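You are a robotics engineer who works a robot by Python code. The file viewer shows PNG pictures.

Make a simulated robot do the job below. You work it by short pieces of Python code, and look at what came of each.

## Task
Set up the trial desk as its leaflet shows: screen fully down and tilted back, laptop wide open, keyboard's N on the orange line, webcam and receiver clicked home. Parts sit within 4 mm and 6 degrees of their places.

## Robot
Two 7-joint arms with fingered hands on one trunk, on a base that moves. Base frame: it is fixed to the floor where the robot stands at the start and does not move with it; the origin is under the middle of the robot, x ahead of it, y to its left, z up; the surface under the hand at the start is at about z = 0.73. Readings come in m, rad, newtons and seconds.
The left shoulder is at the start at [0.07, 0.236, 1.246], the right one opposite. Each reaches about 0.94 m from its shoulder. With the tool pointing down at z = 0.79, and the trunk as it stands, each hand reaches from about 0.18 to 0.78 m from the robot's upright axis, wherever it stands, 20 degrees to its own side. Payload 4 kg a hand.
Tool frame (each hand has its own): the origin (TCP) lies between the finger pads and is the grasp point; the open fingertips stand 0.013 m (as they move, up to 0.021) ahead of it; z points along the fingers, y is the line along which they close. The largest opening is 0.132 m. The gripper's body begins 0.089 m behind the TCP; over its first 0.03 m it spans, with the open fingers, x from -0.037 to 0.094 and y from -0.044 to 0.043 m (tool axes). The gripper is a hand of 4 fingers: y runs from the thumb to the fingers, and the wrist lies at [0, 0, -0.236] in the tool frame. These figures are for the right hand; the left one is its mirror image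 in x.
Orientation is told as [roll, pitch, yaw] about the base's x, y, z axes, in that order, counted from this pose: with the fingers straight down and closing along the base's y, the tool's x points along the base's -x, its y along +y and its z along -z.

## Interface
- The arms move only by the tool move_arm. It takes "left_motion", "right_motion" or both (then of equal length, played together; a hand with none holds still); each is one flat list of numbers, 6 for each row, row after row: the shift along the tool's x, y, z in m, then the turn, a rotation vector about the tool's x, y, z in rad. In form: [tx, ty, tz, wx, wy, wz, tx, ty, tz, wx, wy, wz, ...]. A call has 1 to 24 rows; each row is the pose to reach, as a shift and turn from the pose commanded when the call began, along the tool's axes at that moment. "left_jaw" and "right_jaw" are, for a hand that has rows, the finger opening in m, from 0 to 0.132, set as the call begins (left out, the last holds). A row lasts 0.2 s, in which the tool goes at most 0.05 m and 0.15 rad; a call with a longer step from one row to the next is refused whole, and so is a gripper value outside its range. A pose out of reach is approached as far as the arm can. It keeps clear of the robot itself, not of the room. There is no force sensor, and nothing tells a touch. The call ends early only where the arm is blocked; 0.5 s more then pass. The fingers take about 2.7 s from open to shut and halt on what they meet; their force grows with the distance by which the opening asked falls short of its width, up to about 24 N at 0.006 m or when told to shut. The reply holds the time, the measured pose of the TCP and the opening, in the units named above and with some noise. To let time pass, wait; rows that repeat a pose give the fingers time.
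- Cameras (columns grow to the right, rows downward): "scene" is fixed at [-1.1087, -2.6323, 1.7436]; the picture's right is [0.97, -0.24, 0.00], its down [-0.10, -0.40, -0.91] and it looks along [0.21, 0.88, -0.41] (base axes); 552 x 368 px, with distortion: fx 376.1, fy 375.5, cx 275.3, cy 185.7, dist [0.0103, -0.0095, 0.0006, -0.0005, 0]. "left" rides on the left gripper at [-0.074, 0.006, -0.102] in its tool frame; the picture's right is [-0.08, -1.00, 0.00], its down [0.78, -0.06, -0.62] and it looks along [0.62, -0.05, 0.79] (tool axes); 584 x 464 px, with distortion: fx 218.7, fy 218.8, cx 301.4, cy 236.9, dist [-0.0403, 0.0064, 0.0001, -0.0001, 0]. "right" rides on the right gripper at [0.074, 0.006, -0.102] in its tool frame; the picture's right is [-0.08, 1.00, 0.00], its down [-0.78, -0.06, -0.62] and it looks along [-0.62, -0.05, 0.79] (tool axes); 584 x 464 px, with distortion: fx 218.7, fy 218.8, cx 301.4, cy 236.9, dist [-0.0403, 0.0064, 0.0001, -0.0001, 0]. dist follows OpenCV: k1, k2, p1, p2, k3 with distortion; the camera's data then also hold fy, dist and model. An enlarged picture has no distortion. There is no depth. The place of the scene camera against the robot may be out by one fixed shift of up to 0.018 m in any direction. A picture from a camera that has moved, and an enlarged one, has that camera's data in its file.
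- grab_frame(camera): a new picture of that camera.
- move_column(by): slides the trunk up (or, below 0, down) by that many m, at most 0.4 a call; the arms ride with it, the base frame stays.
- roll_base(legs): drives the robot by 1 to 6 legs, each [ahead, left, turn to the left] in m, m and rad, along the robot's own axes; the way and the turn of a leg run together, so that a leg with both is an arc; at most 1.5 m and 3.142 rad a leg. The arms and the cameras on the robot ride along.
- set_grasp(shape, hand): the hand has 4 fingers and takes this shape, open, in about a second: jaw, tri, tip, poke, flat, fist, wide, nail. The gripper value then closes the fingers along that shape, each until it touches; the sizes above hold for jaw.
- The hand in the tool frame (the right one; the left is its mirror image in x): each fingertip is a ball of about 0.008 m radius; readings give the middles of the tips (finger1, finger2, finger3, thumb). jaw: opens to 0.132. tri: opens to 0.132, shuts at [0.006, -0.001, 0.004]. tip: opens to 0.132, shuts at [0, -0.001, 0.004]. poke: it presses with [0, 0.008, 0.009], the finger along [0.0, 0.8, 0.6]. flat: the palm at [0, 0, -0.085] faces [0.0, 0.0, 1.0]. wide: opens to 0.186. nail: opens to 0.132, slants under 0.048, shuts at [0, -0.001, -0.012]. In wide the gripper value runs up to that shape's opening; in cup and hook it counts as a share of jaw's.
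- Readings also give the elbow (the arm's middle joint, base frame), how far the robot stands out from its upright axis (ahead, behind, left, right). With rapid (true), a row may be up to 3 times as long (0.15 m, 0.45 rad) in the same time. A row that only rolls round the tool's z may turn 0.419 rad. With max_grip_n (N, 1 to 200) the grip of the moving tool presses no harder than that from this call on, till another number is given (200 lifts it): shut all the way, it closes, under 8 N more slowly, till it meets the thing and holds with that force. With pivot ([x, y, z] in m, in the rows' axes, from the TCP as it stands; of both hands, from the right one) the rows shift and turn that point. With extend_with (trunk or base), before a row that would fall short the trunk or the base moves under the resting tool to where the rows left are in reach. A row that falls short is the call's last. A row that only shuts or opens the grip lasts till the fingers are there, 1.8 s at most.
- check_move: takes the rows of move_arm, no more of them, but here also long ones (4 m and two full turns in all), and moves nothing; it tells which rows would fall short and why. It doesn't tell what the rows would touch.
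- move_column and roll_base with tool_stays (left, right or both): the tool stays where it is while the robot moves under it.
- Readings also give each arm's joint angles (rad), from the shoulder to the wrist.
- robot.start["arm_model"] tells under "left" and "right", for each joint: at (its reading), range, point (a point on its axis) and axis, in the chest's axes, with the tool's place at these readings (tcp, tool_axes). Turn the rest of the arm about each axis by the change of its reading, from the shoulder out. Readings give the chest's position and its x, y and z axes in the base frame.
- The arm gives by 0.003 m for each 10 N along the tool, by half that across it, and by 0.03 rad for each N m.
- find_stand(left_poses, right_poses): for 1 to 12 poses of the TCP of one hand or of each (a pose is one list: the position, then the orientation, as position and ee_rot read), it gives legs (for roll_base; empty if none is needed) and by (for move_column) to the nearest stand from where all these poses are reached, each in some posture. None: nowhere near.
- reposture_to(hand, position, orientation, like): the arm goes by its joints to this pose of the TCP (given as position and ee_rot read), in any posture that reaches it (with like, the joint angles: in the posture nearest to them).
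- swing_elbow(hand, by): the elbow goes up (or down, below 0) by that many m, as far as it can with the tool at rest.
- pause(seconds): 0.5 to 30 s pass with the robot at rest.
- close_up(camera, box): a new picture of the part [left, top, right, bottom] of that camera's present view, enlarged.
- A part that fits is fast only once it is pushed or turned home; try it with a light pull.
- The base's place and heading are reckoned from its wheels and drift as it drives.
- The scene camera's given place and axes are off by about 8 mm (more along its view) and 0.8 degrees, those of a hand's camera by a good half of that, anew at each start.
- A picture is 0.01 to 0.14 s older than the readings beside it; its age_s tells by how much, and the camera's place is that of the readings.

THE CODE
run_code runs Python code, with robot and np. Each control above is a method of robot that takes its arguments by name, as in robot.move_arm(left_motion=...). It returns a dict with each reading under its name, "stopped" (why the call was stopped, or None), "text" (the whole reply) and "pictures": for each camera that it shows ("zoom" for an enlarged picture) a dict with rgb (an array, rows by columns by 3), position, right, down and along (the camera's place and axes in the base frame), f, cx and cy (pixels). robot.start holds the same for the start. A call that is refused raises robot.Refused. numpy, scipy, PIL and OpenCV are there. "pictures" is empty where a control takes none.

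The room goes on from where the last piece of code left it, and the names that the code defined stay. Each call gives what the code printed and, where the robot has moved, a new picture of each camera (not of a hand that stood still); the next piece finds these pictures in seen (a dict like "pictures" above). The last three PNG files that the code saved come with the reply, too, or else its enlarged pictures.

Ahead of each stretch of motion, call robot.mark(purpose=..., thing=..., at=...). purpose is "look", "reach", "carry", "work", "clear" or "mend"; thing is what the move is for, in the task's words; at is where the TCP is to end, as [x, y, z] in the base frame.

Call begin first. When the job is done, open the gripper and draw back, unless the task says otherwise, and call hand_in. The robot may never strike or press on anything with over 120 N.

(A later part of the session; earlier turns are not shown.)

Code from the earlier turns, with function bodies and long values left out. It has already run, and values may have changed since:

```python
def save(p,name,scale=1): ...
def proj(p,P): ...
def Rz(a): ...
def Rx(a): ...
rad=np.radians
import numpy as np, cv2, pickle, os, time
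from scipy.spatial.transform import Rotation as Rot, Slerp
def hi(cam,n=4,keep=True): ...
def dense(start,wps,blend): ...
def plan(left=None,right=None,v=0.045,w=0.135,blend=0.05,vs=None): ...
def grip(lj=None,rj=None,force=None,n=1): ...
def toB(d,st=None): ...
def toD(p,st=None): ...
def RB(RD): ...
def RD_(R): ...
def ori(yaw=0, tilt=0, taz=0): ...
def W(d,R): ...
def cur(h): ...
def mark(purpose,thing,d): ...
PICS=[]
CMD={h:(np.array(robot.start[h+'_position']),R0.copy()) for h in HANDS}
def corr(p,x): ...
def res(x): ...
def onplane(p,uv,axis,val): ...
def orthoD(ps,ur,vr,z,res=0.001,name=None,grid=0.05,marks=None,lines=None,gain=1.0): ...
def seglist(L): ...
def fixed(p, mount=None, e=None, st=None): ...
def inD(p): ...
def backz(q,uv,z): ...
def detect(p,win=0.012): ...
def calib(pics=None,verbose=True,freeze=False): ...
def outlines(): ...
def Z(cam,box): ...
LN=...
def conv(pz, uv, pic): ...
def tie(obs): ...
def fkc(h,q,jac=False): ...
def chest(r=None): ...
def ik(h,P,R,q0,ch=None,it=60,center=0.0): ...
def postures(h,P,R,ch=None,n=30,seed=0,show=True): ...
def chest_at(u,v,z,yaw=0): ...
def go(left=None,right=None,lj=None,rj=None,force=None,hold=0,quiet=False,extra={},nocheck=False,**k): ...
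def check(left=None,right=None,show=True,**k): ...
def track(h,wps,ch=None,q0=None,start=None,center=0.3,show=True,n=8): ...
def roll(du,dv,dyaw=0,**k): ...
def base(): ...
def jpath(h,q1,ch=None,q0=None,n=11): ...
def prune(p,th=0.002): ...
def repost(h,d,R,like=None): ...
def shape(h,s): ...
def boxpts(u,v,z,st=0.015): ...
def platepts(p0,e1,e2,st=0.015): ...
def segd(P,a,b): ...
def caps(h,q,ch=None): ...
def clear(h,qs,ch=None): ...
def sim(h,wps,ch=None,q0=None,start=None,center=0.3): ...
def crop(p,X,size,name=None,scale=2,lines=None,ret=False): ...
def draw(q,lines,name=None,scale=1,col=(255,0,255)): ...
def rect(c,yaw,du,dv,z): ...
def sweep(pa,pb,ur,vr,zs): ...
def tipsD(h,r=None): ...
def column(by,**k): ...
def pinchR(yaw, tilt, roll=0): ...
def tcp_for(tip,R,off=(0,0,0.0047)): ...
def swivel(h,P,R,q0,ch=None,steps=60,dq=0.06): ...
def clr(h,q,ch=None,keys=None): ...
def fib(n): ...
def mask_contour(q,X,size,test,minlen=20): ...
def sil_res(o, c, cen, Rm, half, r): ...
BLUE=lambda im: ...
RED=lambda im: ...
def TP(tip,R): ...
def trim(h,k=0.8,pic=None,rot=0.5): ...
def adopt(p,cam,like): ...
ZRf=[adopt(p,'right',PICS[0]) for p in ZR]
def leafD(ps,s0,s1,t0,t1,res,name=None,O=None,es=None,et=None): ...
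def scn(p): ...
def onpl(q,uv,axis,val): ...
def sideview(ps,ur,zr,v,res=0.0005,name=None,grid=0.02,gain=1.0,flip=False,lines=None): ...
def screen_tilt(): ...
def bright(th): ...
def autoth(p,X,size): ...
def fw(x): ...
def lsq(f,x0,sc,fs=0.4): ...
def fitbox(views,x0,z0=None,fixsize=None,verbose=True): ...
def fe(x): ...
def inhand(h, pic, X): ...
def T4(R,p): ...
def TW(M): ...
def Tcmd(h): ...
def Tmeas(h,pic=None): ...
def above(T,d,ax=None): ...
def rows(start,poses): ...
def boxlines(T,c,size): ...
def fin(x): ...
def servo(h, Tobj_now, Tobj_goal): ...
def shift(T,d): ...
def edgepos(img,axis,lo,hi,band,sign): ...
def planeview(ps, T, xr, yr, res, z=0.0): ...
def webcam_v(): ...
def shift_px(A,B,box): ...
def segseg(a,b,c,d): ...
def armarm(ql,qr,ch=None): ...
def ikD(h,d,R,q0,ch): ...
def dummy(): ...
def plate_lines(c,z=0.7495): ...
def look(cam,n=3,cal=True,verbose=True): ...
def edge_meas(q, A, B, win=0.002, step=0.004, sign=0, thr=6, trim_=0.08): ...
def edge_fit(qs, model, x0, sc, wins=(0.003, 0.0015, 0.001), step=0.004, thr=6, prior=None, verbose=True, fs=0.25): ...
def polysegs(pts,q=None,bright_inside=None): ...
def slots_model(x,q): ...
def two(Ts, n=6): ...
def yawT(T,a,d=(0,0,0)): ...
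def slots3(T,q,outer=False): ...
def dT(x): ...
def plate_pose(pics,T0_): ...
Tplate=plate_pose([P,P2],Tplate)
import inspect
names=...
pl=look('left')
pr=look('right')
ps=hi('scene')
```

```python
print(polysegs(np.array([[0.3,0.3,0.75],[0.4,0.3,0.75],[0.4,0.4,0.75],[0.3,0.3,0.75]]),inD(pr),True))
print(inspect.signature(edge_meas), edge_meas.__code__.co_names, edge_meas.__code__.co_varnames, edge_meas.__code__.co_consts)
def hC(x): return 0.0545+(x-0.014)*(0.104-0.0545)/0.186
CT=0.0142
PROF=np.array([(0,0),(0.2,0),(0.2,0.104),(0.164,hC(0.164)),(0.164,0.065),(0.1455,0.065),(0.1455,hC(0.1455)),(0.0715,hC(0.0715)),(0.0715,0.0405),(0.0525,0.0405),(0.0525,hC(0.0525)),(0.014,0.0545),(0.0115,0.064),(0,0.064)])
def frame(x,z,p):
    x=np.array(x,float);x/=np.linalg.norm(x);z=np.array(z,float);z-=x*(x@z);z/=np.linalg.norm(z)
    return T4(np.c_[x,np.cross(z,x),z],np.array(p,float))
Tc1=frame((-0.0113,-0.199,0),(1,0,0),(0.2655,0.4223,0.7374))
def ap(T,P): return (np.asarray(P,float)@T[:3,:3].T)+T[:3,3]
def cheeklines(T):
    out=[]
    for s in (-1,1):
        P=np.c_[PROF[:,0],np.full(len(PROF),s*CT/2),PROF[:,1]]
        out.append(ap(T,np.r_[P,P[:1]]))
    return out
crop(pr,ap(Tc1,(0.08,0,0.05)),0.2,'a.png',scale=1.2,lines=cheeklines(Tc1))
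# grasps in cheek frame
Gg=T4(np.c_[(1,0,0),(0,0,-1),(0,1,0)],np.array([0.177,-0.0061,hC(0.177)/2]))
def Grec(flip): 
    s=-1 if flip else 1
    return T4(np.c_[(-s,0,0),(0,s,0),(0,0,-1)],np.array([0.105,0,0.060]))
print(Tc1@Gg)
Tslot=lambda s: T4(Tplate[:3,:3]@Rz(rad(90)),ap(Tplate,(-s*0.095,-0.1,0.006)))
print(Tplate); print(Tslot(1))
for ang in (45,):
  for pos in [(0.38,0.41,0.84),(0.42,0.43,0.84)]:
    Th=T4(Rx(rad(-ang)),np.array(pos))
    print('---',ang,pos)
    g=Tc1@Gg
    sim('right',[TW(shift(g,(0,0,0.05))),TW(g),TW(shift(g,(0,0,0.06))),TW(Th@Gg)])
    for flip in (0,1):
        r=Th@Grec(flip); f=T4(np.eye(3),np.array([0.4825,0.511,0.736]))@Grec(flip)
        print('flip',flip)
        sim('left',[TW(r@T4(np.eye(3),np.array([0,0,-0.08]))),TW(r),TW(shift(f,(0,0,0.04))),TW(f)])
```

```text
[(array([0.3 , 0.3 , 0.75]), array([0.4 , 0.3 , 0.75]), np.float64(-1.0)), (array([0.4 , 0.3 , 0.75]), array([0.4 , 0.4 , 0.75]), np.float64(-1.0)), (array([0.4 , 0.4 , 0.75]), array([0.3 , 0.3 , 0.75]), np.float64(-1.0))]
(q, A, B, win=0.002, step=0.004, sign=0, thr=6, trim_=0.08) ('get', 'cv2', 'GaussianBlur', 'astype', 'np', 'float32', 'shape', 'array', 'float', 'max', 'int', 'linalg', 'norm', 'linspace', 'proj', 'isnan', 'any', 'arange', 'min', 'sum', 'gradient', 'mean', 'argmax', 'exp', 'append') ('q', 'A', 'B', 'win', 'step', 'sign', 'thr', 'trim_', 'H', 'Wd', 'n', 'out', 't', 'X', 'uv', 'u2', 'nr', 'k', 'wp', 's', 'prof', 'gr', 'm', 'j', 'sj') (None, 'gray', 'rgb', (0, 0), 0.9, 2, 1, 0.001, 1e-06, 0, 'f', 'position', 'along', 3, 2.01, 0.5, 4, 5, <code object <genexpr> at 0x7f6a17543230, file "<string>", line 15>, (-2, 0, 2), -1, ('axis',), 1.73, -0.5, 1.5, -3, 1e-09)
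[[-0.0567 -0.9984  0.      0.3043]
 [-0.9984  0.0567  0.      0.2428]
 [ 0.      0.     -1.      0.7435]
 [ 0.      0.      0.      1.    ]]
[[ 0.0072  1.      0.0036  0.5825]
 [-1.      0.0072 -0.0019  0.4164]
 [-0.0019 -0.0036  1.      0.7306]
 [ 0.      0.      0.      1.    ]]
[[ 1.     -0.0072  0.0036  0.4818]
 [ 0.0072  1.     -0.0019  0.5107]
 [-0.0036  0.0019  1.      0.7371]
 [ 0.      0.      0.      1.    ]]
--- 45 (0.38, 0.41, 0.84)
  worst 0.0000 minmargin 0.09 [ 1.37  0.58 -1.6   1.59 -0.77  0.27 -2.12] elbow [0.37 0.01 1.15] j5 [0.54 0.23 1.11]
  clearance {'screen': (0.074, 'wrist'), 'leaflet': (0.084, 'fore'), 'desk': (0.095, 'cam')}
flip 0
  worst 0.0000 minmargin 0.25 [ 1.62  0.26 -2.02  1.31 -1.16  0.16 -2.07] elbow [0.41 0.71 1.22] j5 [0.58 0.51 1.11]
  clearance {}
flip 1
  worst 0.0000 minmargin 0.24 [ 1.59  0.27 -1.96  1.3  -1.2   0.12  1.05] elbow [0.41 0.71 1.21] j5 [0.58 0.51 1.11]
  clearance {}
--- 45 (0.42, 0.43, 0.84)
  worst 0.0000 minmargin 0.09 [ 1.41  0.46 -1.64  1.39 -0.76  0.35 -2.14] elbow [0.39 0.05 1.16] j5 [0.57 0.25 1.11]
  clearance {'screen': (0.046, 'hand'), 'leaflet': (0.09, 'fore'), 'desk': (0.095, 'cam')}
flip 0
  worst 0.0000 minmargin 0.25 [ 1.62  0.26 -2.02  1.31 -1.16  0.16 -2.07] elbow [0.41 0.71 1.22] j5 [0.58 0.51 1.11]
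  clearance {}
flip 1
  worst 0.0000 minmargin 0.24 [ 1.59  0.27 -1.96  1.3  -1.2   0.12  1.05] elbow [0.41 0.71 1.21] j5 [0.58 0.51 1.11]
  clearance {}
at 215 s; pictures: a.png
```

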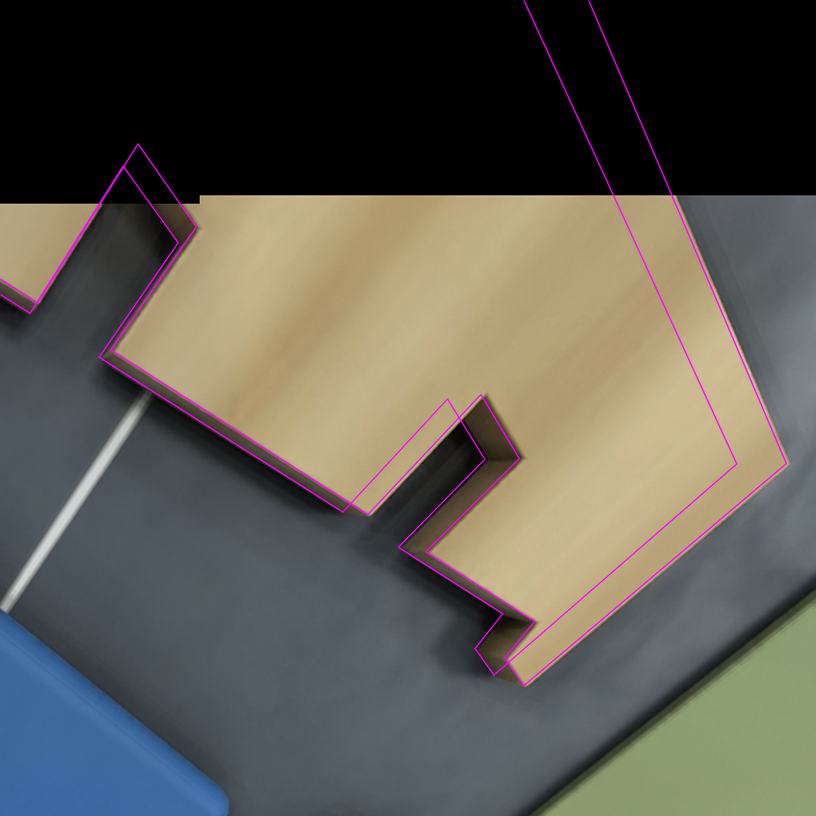

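```python
def tz(d): return T4(np.eye(3),np.array([0,0,d]))
Th=T4(Rx(rad(-45)),np.array([0.33,0.42,0.84]))
g=Tc1@Gg
Lwait=Th@Grec(1)@tz(-0.14)
print(Lwait[:3,3])
o=sim('left',[TW(Lwait),TW(Th@Grec(1))])
o=sim('right',[TW(shift(g,(0,0,0.05))),TW(g),TW(shift(g,(0,0,0.06))),TW(Th@Gg)])
print([j['range'] for j in robot.start['arm_model']['right']['joints']] if 'joints' in robot.start['arm_model']['right'] else robot.start['arm_model']['right'].keys())
mark('reach','wooden cheek 1',g[:3,3])
go(left=[TW(Lwait)],right=[TW(shift(g,(0,0,0.075))),TW(shift(g,(0,0,0.04)))],lj=0.05,rj=0.12)
pr=look('right')
draw(pr,cheeklines(Tc1),'a.png',0.7)
```

```text
[0.435  0.5614 0.9814]
  worst 0.0000 minmargin 0.23 [ 1.16  0.98 -1.41  2.08 -0.84  0.12  1.02] elbow [0.27 0.92 1.13] j5 [0.43 0.68 1.11]
  clearance {}
  worst 0.0000 minmargin 0.09 [ 1.32  0.64 -1.56  1.78 -0.77  0.14 -2.05] elbow [ 0.35 -0.01  1.14] j5 [0.5  0.23 1.1 ]
  clearance {'leaflet': (0.08, 'fore'), 'desk': (0.095, 'cam')}
dict_keys(['at', 'range', 'point', 'axis', 'slides', 'tcp', 'tool_axes'])
left t=220.2 desk=[0.4335 0.5591 0.9818] err_mm=[-1.  -2.5  0.4] err_mrad=[ 4. -2. -3.] grip=0.0495 j=[ 1.56  1.25 -1.57  2.16 -0.9   0.44  1.06] elbow=[0.21 0.97 1.22]
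right t=220.2 desk=[0.3036 0.2434 0.7831] err_mm=[-0.8  0.4 -0.4] err_mrad=[-1.  5.  3.] grip=0.1200 j=[ 1.65  0.62 -2.17  2.38 -1.12 -0.34  0.13] elbow=[ 0.36 -0.01  1.22]
pic 44 right n 19 ['kb', 'numu0', 'numv0', 'numv1', 'standv0'] e [-0.1 -0.4  0.1 -0.1 -0.6  0.3] stand [199.4   3.    6.7] z 0.7305
at 220 s; pictures: scene, right, left, z.png, a.png
```

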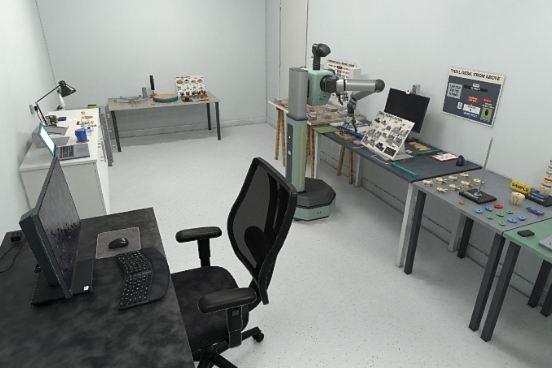

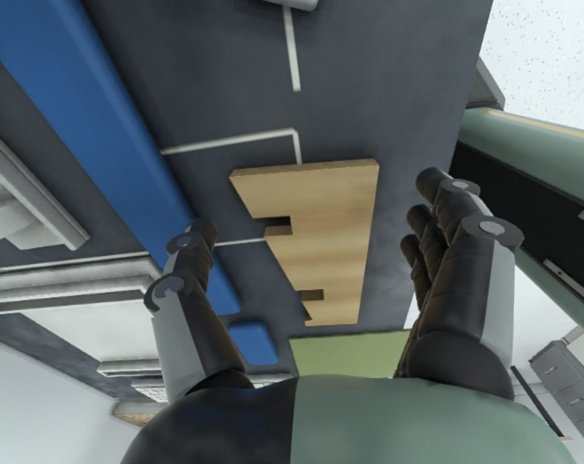

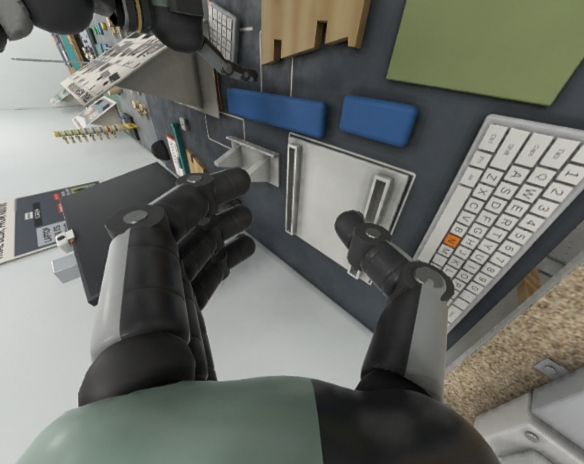

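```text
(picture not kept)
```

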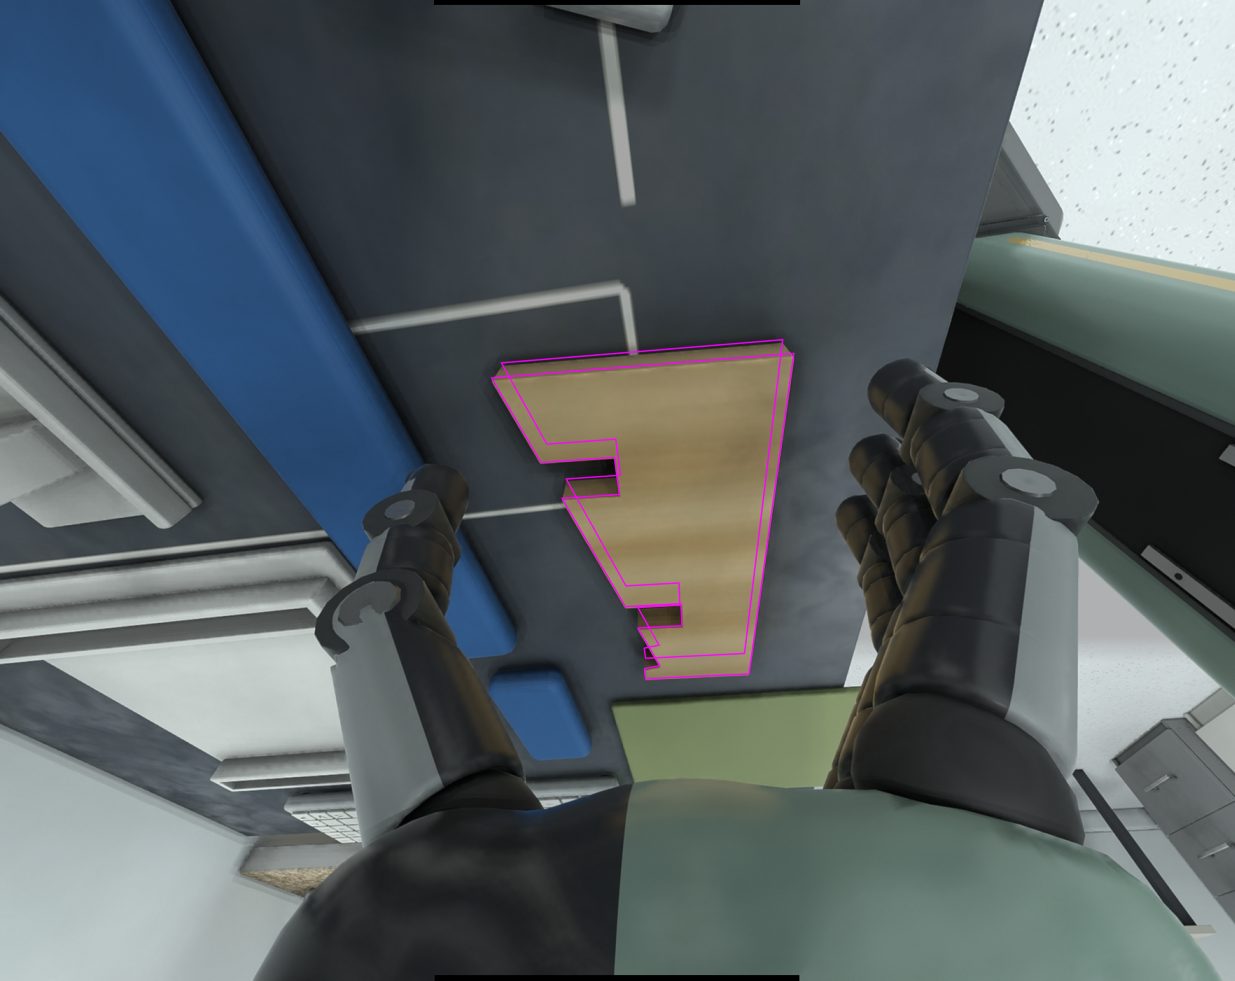

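```python
def chan(p,fn):
    q=dict(p); a=p['rgb'].astype(np.float32); g_=np.clip(fn(a[...,0],a[...,1],a[...,2]),0,255).astype(np.uint8)
    q['rgb']=np.repeat(g_[...,None],3,2); q.pop('gray',None); return q
WOOD=lambda r,g_,b: (r-b)*1.5+60
def prism_segs(T,prof,t,q,skip=()):
    c=np.linalg.inv(T)[:3,:3]@(q['position']-T[:3,3]); n=len(prof); out=[]
    area=0.5*sum(prof[i,0]*prof[(i+1)%n,1]-prof[(i+1)%n,0]*prof[i,1] for i in range(n)); sg=np.sign(area)
    N=[]; vis=[]
    for i in range(n):
        a,b=prof[i],prof[(i+1)%n]; d=(b-a)/np.linalg.norm(b-a); nn=sg*np.array([d[1],0,-d[0]]); N.append(nn)
        vis.append(nn@(c-np.array([a[0],0,a[1]]))>0)
    def add(A,B,inn):
        A,B,I=ap(T,A),ap(T,B),ap(T,inn); uv=proj(q,np.array([A,B,I])); 
        d=uv[1]-uv[0]; e=uv[2]-uv[0]; out.append((A,B,float(np.nan_to_num(np.sign(d[0]*e[1]-d[1]*e[0])))*SGN))
    for i in range(n):
        if i in skip: continue
        a,b=prof[i],prof[(i+1)%n]
        for s in (-1,1):
            fv=s*c[1]>t/2
            if fv!=vis[i]:
                A=np.array([a[0],s*t/2,a[1]]);B=np.array([b[0],s*t/2,b[1]])
                add(A,B,(A+B)/2-0.002*N[i]-np.array([0,s*0.002,0]))
        j=(i-1)%n
        if vis[i]!=vis[j] and j not in skip:
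            A=np.array([a[0],-t/2,a[1]]);B=np.array([a[0],t/2,a[1]]); add(A,B,(A+B)/2-0.002*(N[i]+N[j]))
    return out
# sign convention from polysegs
q_=inD(pr); tri_=np.array([[0.3,0.3,0.75],[0.33,0.3,0.75],[0.33,0.33,0.75],[0.3,0.3,0.75]]); s0=polysegs(tri_,q_,True)[0]
uv=proj(q_,tri_[:3]); d=uv[1]-uv[0]; e=uv[2]-uv[0]; SGN=s0[2]*np.sign(d[0]*e[1]-d[1]*e[0]); print('SGN',SGN)
def mkprof(P):
    L,hh,hl,n1a,n1b,f1,n2a,n2b,f2=P
    h=lambda x: hl+(x-0.014)*(hh-hl)/(L-0.014)
    return np.array([(0,0),(L,0),(L,hh),(n2b,h(n2b)),(n2b,f2),(n2a,f2),(n2a,h(n2a)),(n1b,h(n1b)),(n1b,f1),(n1a,f1),(n1a,h(n1a)),(0.014,hl),(0.0115,0.064),(0,0.064)])
P0=np.array([0.2,0.104,0.0545,0.0525,0.0715,0.0405,0.1455,0.164,0.065])
pl=look('left')
def mdl(x,q):
    T=yawT(Tc1,np.degrees(x[2]),(x[0],x[1],0)); T[2,3]=0.7304+x[3]/2
    return prism_segs(T,mkprof(x[4:]),x[3],q,skip=(11,12))
x0=np.r_[0,0,0,CT,P0]
x=edge_fit([chan(p,WOOD) for p in (PICS[42],PICS[44],pl)],mdl,x0,np.r_[0.001,0.001,0.005,0.001,np.full(9,0.001)],wins=(0.003,0.0015,0.001),step=0.003)
print(np.round(x,5))
```

```text
SGN 1.0
pic 45 left n 40 ['holdu0', 'holdu1', 'holdv1', 'kb', 'numv0', 'numv1', 'orange', 'standu0', 'standv0', 'standv1'] e [-0.4 -0.3  0.4  0.9  0.6 -0.2] stand [199.6   2.9   6.6] z 0.7307
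edgefit [ 0.      0.0002 -0.0002  0.015   0.1991  0.1042  0.0548  0.052   0.0713  0.04    0.1449  0.164   0.065 ] n 435 inl 433 median 0.06
[ 0.      0.0002 -0.0002  0.015   0.1991  0.1042  0.0548  0.052   0.0713  0.0399  0.1449  0.164   0.065 ]
at 220 s; pictures: z.png
```

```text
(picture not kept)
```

```python
CT=0.015; PROF=mkprof(x[4:]); CL=0.199
Tc1=yawT(Tc1,np.degrees(x[2]),(x[0],x[1],0)); Tc1[2,3]=0.7379
Gg=T4(np.c_[(1,0,0),(0,0,-1),(0,1,0)],np.array([0.175,-0.0058,0.0490]))
g=Tc1@Gg; print(g[:3,3])
trim('right')
go(right=[TW(g)],v=0.03)
r=grip(rj=0.08,force=20,n=2)
print(tipsD('right'))
pr=look('right',cal=False)
draw(pr,cheeklines(Tc1),'a.png',0.7)
```

```text
[0.3045 0.245  0.7437]
right t=221.1 desk=[0.3062 0.2431 0.7453] err_mm=[ 2.1 -1.6  1.6] err_mrad=[ 2. -2.  4.] grip=0.1200 j=[ 1.55  0.61 -2.21  2.29 -1.06 -0.43  0.06] elbow=[ 0.36 -0.    1.19]
right t=222.6 desk=[0.3059 0.2431 0.7454] err_mm=[ 1.8 -1.6  1.7] err_mrad=[ 4. -6.  5.] grip=0.0934 j=[ 1.55  0.61 -2.21  2.29 -1.06 -0.44  0.06] elbow=[ 0.36 -0.    1.19]
[[0.2518 0.2233 0.7393]
 [0.2528 0.2463 0.7401]
 [0.2543 0.2683 0.7388]
 [0.3641 0.2404 0.741 ]]
pic 46 right n 14 ['kb', 'numu0', 'numv0', 'numv1', 'standv0'] e [0. 0. 0. 0. 0. 0.] stand [199.6   2.9   6.6] z 0.7307
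at 223 s; pictures: scene, right, z.png, a.png
```

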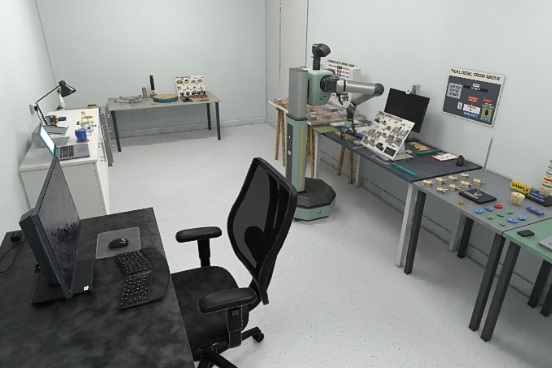

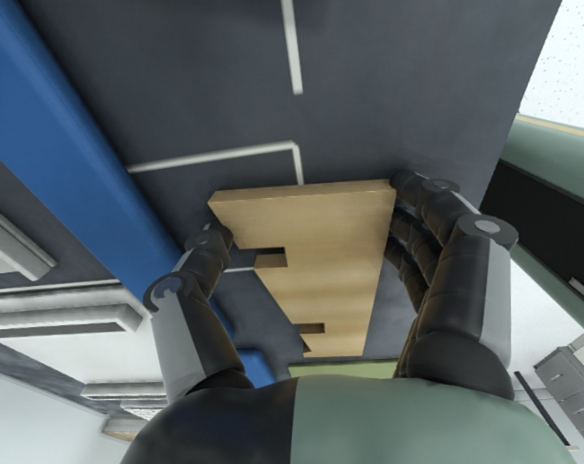

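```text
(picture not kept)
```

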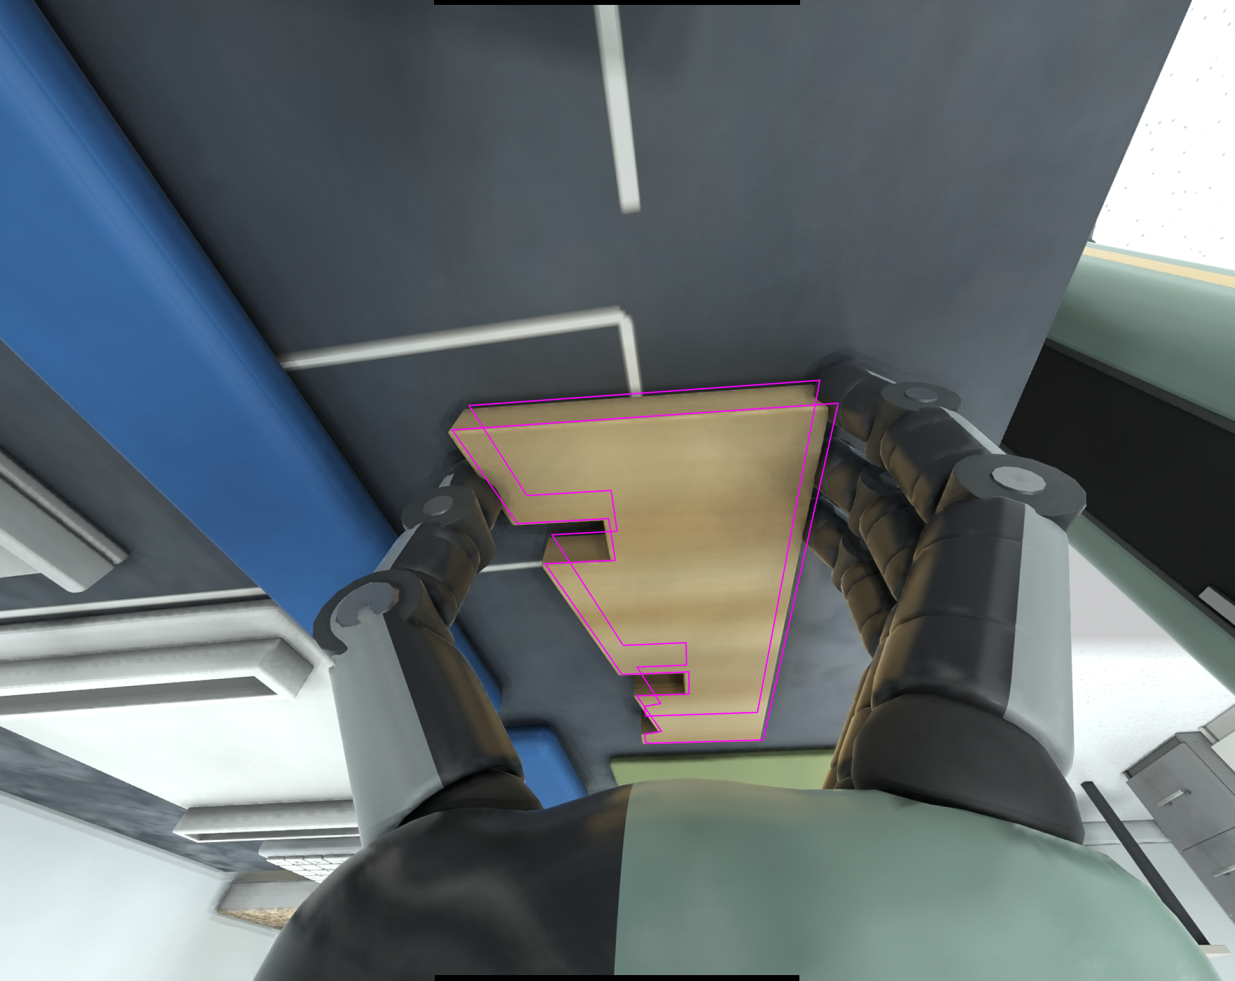

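```python
def cheek_pose(pics,T0,wins=(0.005,0.003,0.0015,0.001),skip=(11,12),verbose=True):
    f=lambda x,q: prism_segs(T0@dT(x),PROF,CT,q,skip=skip)
    x=edge_fit([chan(p,WOOD) for p in pics],f,np.zeros(6),np.r_[[0.001]*3,[0.005]*3],wins=wins,step=0.003,verbose=verbose)
    T=T0@dT(x); print('  cheek',np.round(T[:3,3],4),'xyz deg',np.round(np.degrees(Rot.from_matrix(T[:3,:3]).as_euler('xyz')),2)); return T
T_a=cheek_pose([pr],Tc1); H=np.linalg.inv(Tmeas('right',pr))@T_a
mark('carry','wooden cheek 1',(Th@Gg)[:3,3])
go(right=[TW(shift(Tcmd('right'),(0,0,0.035)))],v=0.025)
pr=look('right')
T_b=cheek_pose([pr],Tmeas('right',pr)@H)
H2=np.linalg.inv(Tmeas('right',pr))@T_b; print(np.round(np.linalg.inv(H2),4))
draw(pr,cheeklines(T_b),'a.png',0.7)
```

```text
edgefit [-0.0012  0.      0.0016 -0.0035 -0.001   0.0013] n 207 inl 205 median 0.03
  cheek [0.2672 0.4236 0.7379] xyz deg [-90.2    0.08 -93.2 ]
right t=223.6 desk=[0.3055 0.2437 0.7807] err_mm=[ 1.3 -1.1  2. ] err_mrad=[ 1. -2.  3.] grip=0.0917 j=[ 1.63  0.62 -2.16  2.37 -1.13 -0.36  0.14] elbow=[ 0.36 -0.01  1.21]
pic 47 right n 16 ['kb', 'numu0', 'numv0', 'standv0'] e [-0.1  0.1 -0.2 -0.4 -1.2  0.8] stand [199.3   2.6   6.7] z 0.7308
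edgefit [ 0.0003  0.0061  0.0024  0.01    0.0036 -0.0295] n 187 inl 187 median 0.03
  cheek [0.2691 0.4225 0.7677] xyz deg [-89.85  -1.73 -93.51]
[[ 0.9995  0.007  -0.0312  0.1779]
 [ 0.0312 -0.0004  0.9995 -0.0083]
 [ 0.0069 -1.     -0.0006  0.0471]
 [ 0.      0.      0.      1.    ]]
at 224 s; pictures: scene, right, z.png, a.png
```

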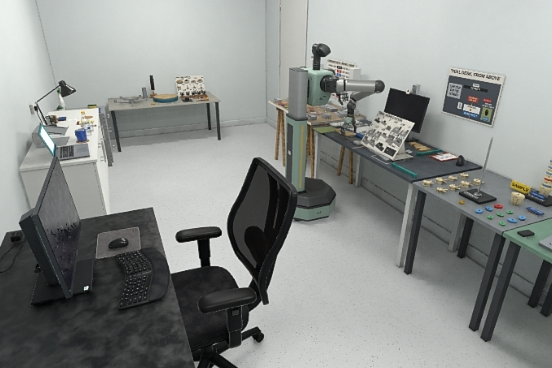

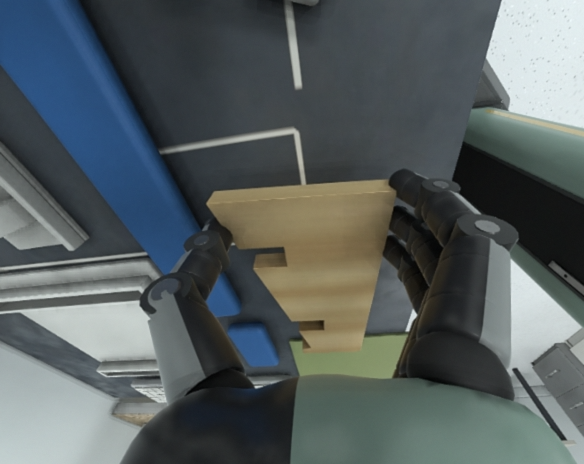

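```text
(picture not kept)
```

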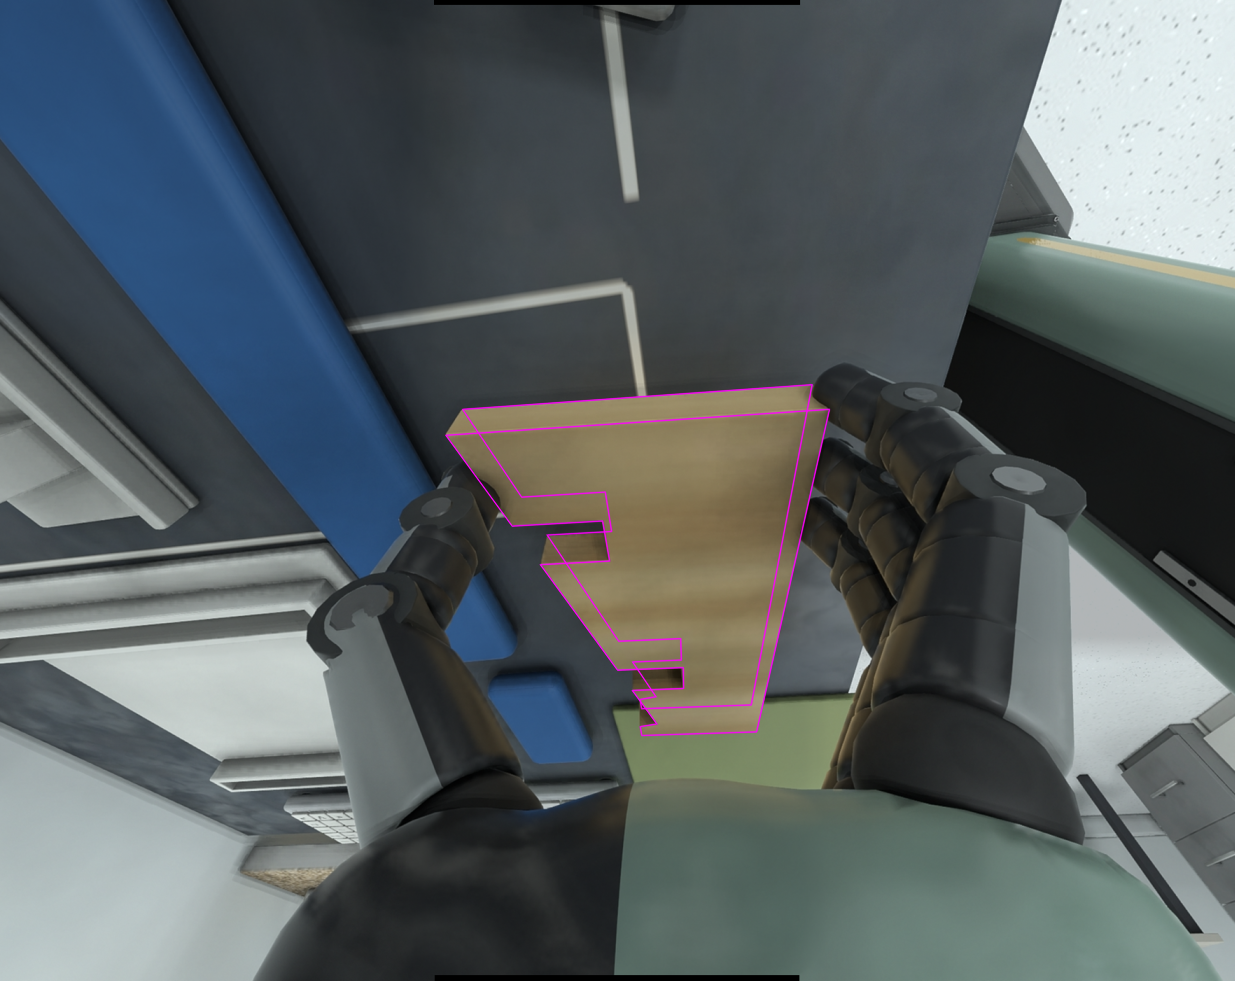

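```python
def objpath(h,wps,H,pts,n=12):
    P,RR=dense(CMD[h],wps,0.05) if False else (None,None)
    pl_=plan(**{h:wps})[h]; out=[]
    for (P_,R_) in pl_:
        T=T4(RB.T@R_,toD(P_))@H; out.append(ap(T,pts))
    return np.array(out)
Tg=Th@np.linalg.inv(H2)
wps=[TW(shift(Tcmd('right'),(0.01,0.01,0.035))),TW(Tg)]
pts=np.c_[PROF[:,0],np.zeros(len(PROF)),PROF[:,1]]
o=objpath('right',wps,H2,pts); print(np.round(o[:,:,2].min(1),3)); print(np.round(o[:,:,0].min(1),3))
print('to left tips',np.round(np.min(np.linalg.norm(o[:,:,None,:]-tipsD('left')[None,None],axis=-1),axis=(1,2)),3))
go(right=wps)
pr=look('right'); pl=look('left')
T_b=cheek_pose([pr,pl],Tmeas('right',pr)@H2)
H2=np.linalg.inv(Tmeas('right',pr))@T_b; print(np.round(np.linalg.inv(H2),4))
draw(pr,cheeklines(T_b),'a.png',0.7); draw(pl,cheeklines(T_b),'b.png',0.7)
```

```text
Traceback (most recent call last):
  File "code95", line 10, in <module>
    o=objpath('right',wps,H2,pts); print(np.round(o[:,:,2].min(1),3)); print(np.round(o[:,:,0].min(1),3))
  File "code95", line 5, in objpath
    T=T4(RB.T@R_,toD(P_))@H; out.append(ap(T,pts))
         ^^^^
AttributeError: 'function' object has no attribute 'T'
at 224 s; pictures: none, as the robot has not moved
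```

```python
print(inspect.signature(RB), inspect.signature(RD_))
def objpath(h,wps,H,pts):
    pl_=plan(**{h:wps})[h]; out=[]
    for (P_,R_) in pl_:
        T=T4(RB(np.eye(3)).T@R_,toD(P_))@H; out.append(ap(T,pts))
    return np.array(out)
print(np.round(T4(RB(np.eye(3)).T@CMD['right'][1],toD(CMD['right'][0]))-Tcmd('right'),5))
o=objpath('right',wps,H2,pts); print(np.round(o[:,:,2].min(1),3)); print(np.round(o[:,:,0].min(1),3))
dm=np.min(np.linalg.norm(o[:,:,None,:]-tipsD('left')[None,None],axis=-1),axis=(1,2)); print('to left tips',np.round(dm,3))
assert dm.min()>0.04 and o[:,:,2].min()>0.76
go(right=wps)
pr=look('right'); pl=look('left')
T_b=cheek_pose([pr,pl],Tmeas('right',pr)@H2)
H2=np.linalg.inv(Tmeas('right',pr))@T_b; print(np.round(np.linalg.inv(H2),4))
draw(pr,cheeklines(T_b),'a.png',0.7); draw(pl,cheeklines(T_b),'b.png',0.7)
```

```text
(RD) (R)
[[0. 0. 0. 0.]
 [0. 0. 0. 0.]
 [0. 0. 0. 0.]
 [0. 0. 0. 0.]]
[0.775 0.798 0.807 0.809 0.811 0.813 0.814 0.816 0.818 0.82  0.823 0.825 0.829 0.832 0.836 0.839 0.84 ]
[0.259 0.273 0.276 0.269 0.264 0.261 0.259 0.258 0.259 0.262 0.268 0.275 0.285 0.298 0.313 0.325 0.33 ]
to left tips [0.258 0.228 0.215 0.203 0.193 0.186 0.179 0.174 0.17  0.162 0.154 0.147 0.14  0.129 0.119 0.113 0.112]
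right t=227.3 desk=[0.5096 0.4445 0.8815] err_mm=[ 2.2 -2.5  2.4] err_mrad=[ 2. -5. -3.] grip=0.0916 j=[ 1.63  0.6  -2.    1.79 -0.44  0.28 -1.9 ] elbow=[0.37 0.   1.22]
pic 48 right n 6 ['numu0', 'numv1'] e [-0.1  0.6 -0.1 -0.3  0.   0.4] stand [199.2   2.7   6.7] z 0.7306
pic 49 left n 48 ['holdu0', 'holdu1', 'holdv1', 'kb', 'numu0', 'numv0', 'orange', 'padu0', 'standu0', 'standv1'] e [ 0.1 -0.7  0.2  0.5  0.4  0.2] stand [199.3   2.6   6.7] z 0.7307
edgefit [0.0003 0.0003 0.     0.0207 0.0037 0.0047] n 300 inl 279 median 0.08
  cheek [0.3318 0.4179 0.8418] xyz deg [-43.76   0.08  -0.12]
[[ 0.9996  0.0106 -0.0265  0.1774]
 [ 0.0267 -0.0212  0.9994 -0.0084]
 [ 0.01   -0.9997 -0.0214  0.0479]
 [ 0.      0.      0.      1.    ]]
at 227 s; pictures: scene, right, z.png, a.png, b.png
```

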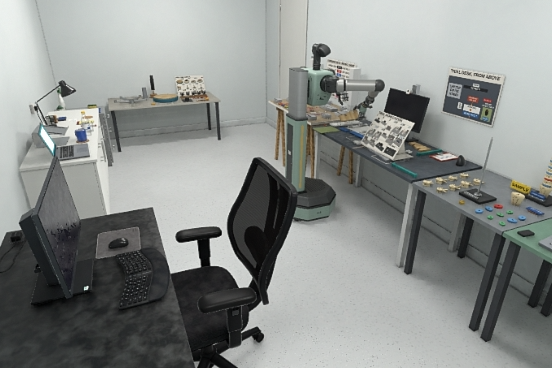

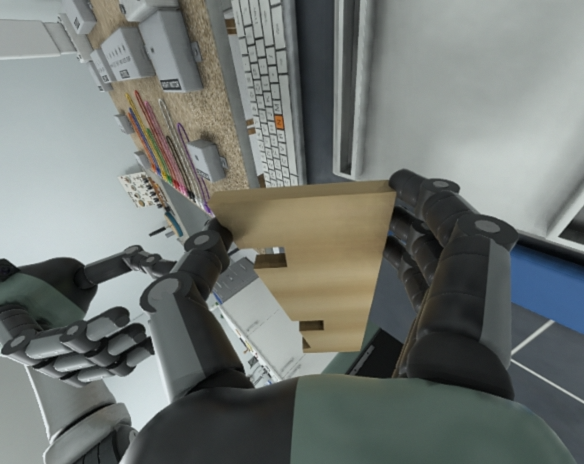

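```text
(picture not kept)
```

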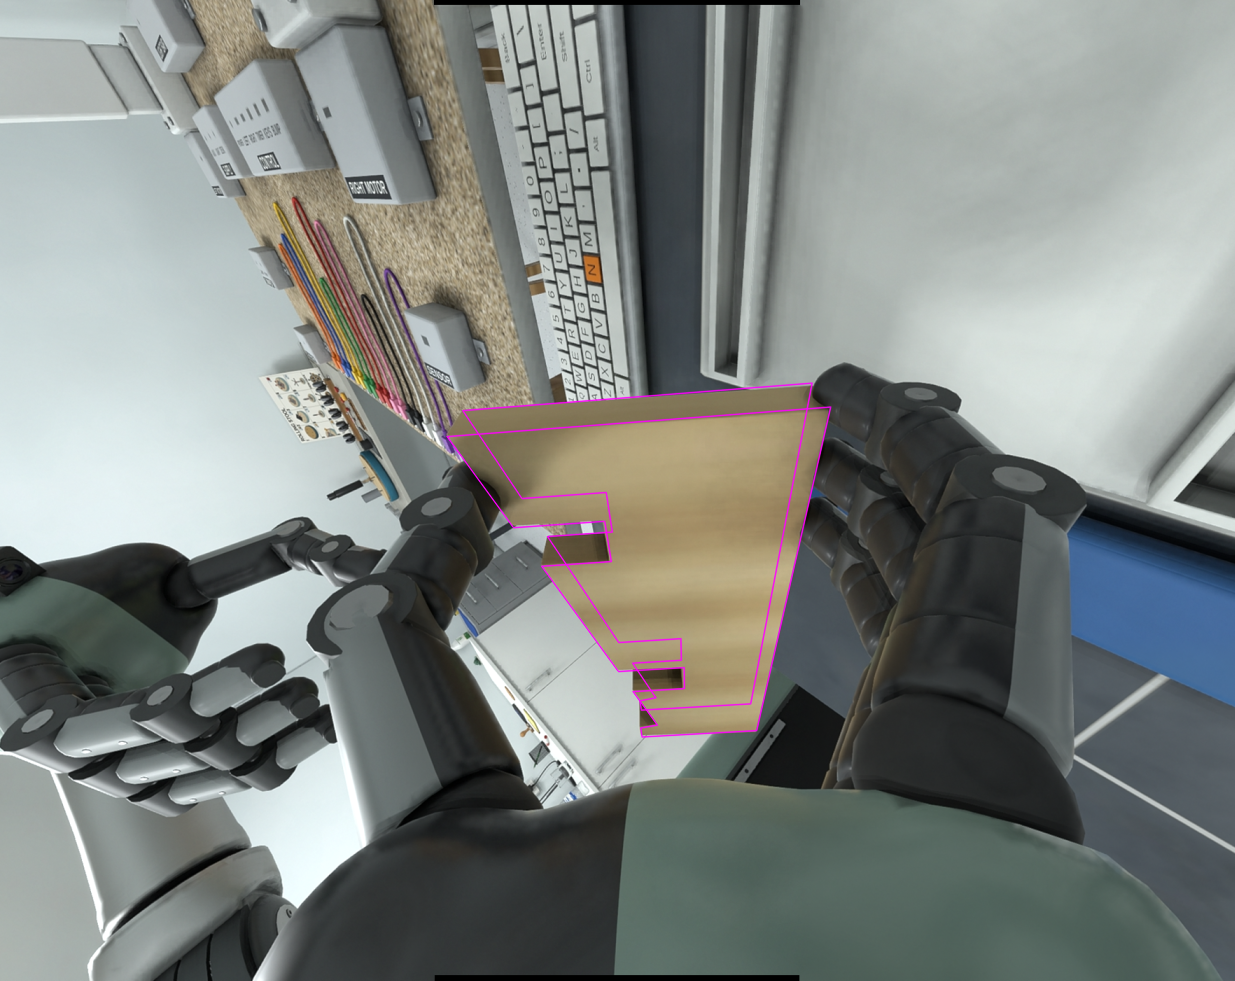

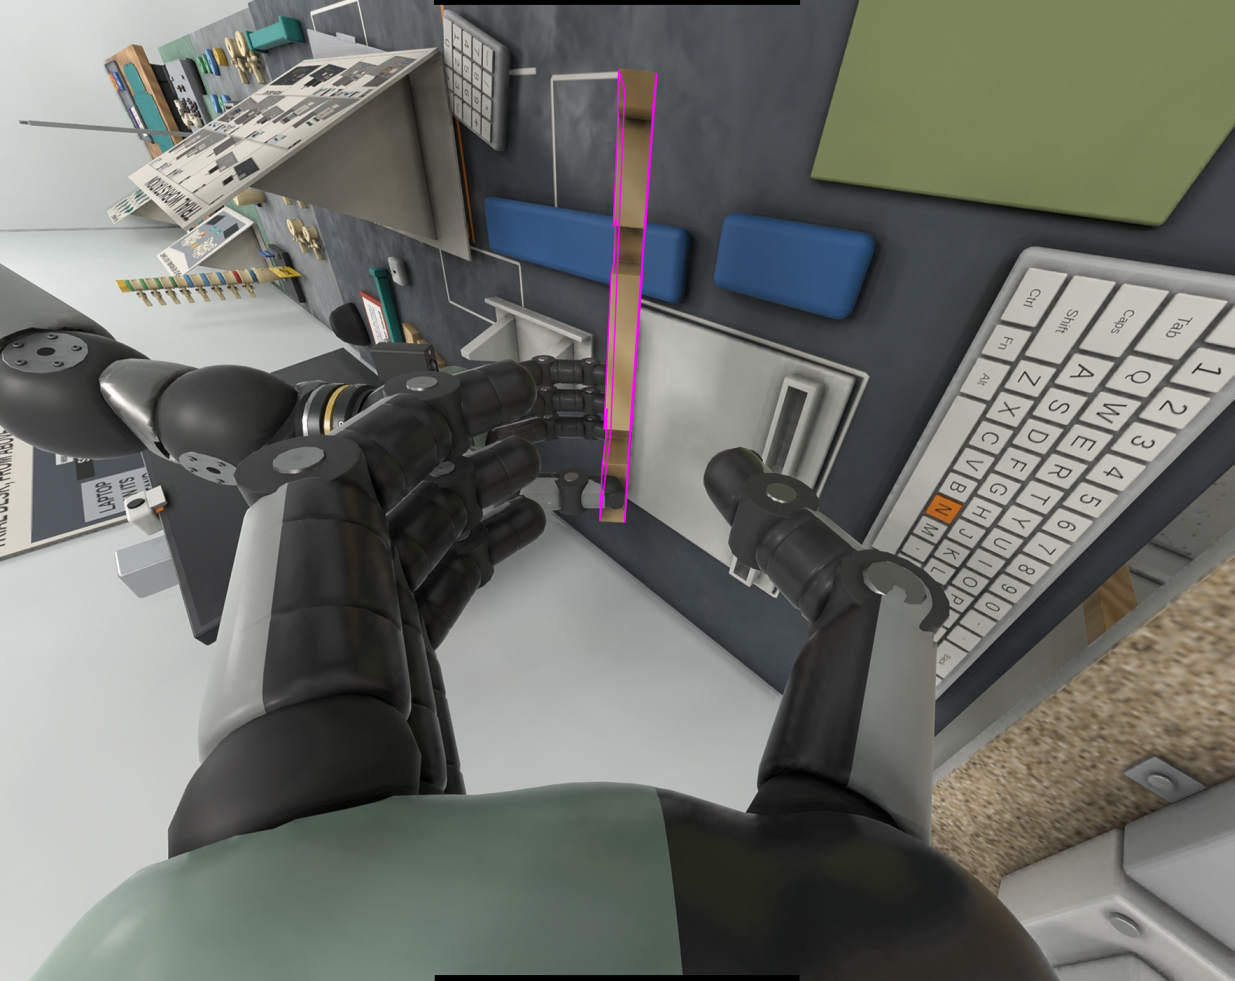

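```python
def Grec(flip): 
    s=-1 if flip else 1
    return T4(np.c_[(-s,0,0),(0,s,0),(0,0,-1)],np.array([0.104,0,0.059]))
goal=T_b@Grec(1)
mark('reach','wooden cheek 1',goal[:3,3])
Tl=servo('left',Tmeas('left',pl),goal)
go(left=[TW(Tl@tz(-0.06)),TW(Tl)],lj=0.04,v=0.035)
print(np.round(ap(np.linalg.inv(T_b),tipsD('left')),4))
```

```text
left t=229.1 desk=[0.4355 0.457  0.8847] err_mm=[-1.1 -3.7  0.5] err_mrad=[5. 1. 0.] grip=0.0388 j=[ 1.37  0.96 -1.66  2.1  -0.73  0.12  1.1 ] elbow=[0.29 0.91 1.17]
[[ 0.081  -0.0297  0.0528]
 [ 0.1035 -0.0294  0.0532]
 [ 0.1265 -0.0291  0.0528]
 [ 0.103   0.0273  0.0543]]
at 229 s; pictures: scene, left
```

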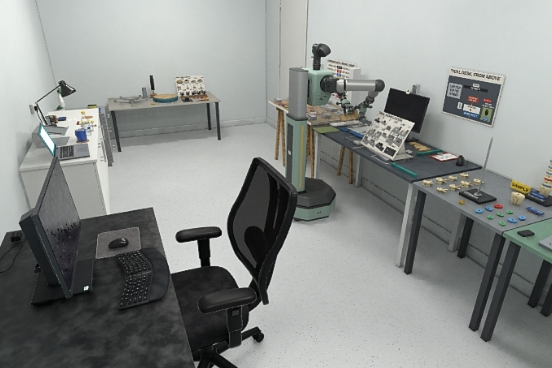

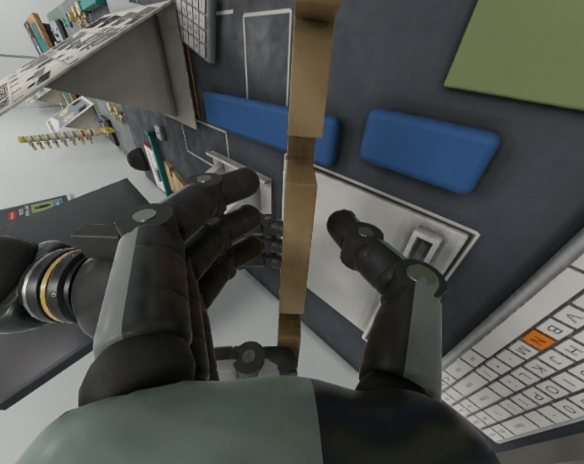

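```python
grip(lj=0.0,force=22,n=2)
print(np.round(ap(np.linalg.inv(T_b),tipsD('left')),4))
def virt(h,T,pic):
    q=inD(pic); M=T@np.linalg.inv(Tmeas(h,pic)); o=dict(q)
    o['position']=M[:3,:3]@q['position']+M[:3,3]
    for k in ('right','down','along'): o[k]=M[:3,:3]@q[k]
    return o
def drawq(q,lines,name,scale=0.5):
    im=cv2.resize(q['rgb'],None,fx=scale,fy=scale,interpolation=cv2.INTER_AREA).copy()
    for l in lines:
        uv=proj(q,np.array(l,float).reshape(-1,3))
        if np.isnan(uv).any(): continue
        cv2.polylines(im,[np.round(uv*scale*16).astype(np.int32)],False,(255,0,255),1,cv2.LINE_AA,4)
    save(dict(rgb=im),name)
def Tslot(s,Tp=None):
    Tp=Tplate if Tp is None else Tp
    return T4(Tp[:3,:3]@Rz(rad(90)),ap(Tp,(-s*0.095,-CL/2,0.006)))
Ts=Tslot(1)
Rv=T4(ori(95,20,90),np.array([0.55,0.36,0.85])); print(Rv)
drawq(virt('right',Rv,PICS[44]),cheeklines(shift(Ts,(0,0,0.022))),'a.png')
Lf=shift(Ts,(0,0,0.03))@Grec(1)
ol=sim('left',[TW(Lf)]); orr=sim('right',[TW(Tcmd('right')@tz(-0.05)),TW(Rv)])
print(type(ol),armarm(ol if not isinstance(ol,(list,tuple)) else ol[-1],orr if not isinstance(orr,(list,tuple)) else orr[-1]))
```

```text
left t=231.0 desk=[0.4356 0.4573 0.8848] err_mm=[-1.1 -3.4  0.6] err_mrad=[3. 1. 2.] grip=0.0111 j=[ 1.37  0.96 -1.66  2.1  -0.73  0.12  1.1 ] elbow=[0.29 0.91 1.17]
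[[ 0.0801 -0.0132  0.0526]
 [ 0.1034 -0.0131  0.0535]
 [ 0.1264 -0.0138  0.0536]
 [ 0.1031  0.0135  0.0553]]
[[ 0.0872 -0.9962  0.      0.55  ]
 [-0.9361 -0.0819  0.342   0.36  ]
 [-0.3407 -0.0298 -0.9397  0.85  ]
 [ 0.      0.      0.      1.    ]]
  worst 0.0000 minmargin 0.25 [ 1.65  0.28 -1.97  1.33 -1.22  0.16  1.08] elbow [0.41 0.71 1.23] j5 [0.58 0.5  1.14]
  clearance {}
  worst 0.0000 minmargin 0.35 [ 1.51  0.52 -1.69  1.59 -1.11  0.11 -0.59] elbow [0.38 0.03 1.19] j5 [0.54 0.26 1.15]
  clearance {'screen': (0.068, 'cam'), 'leaflet': (0.101, 'fore')}
<class 'numpy.ndarray'> (0.107, 'hand', 'hand')
at 231 s; pictures: scene, left, a.png
```

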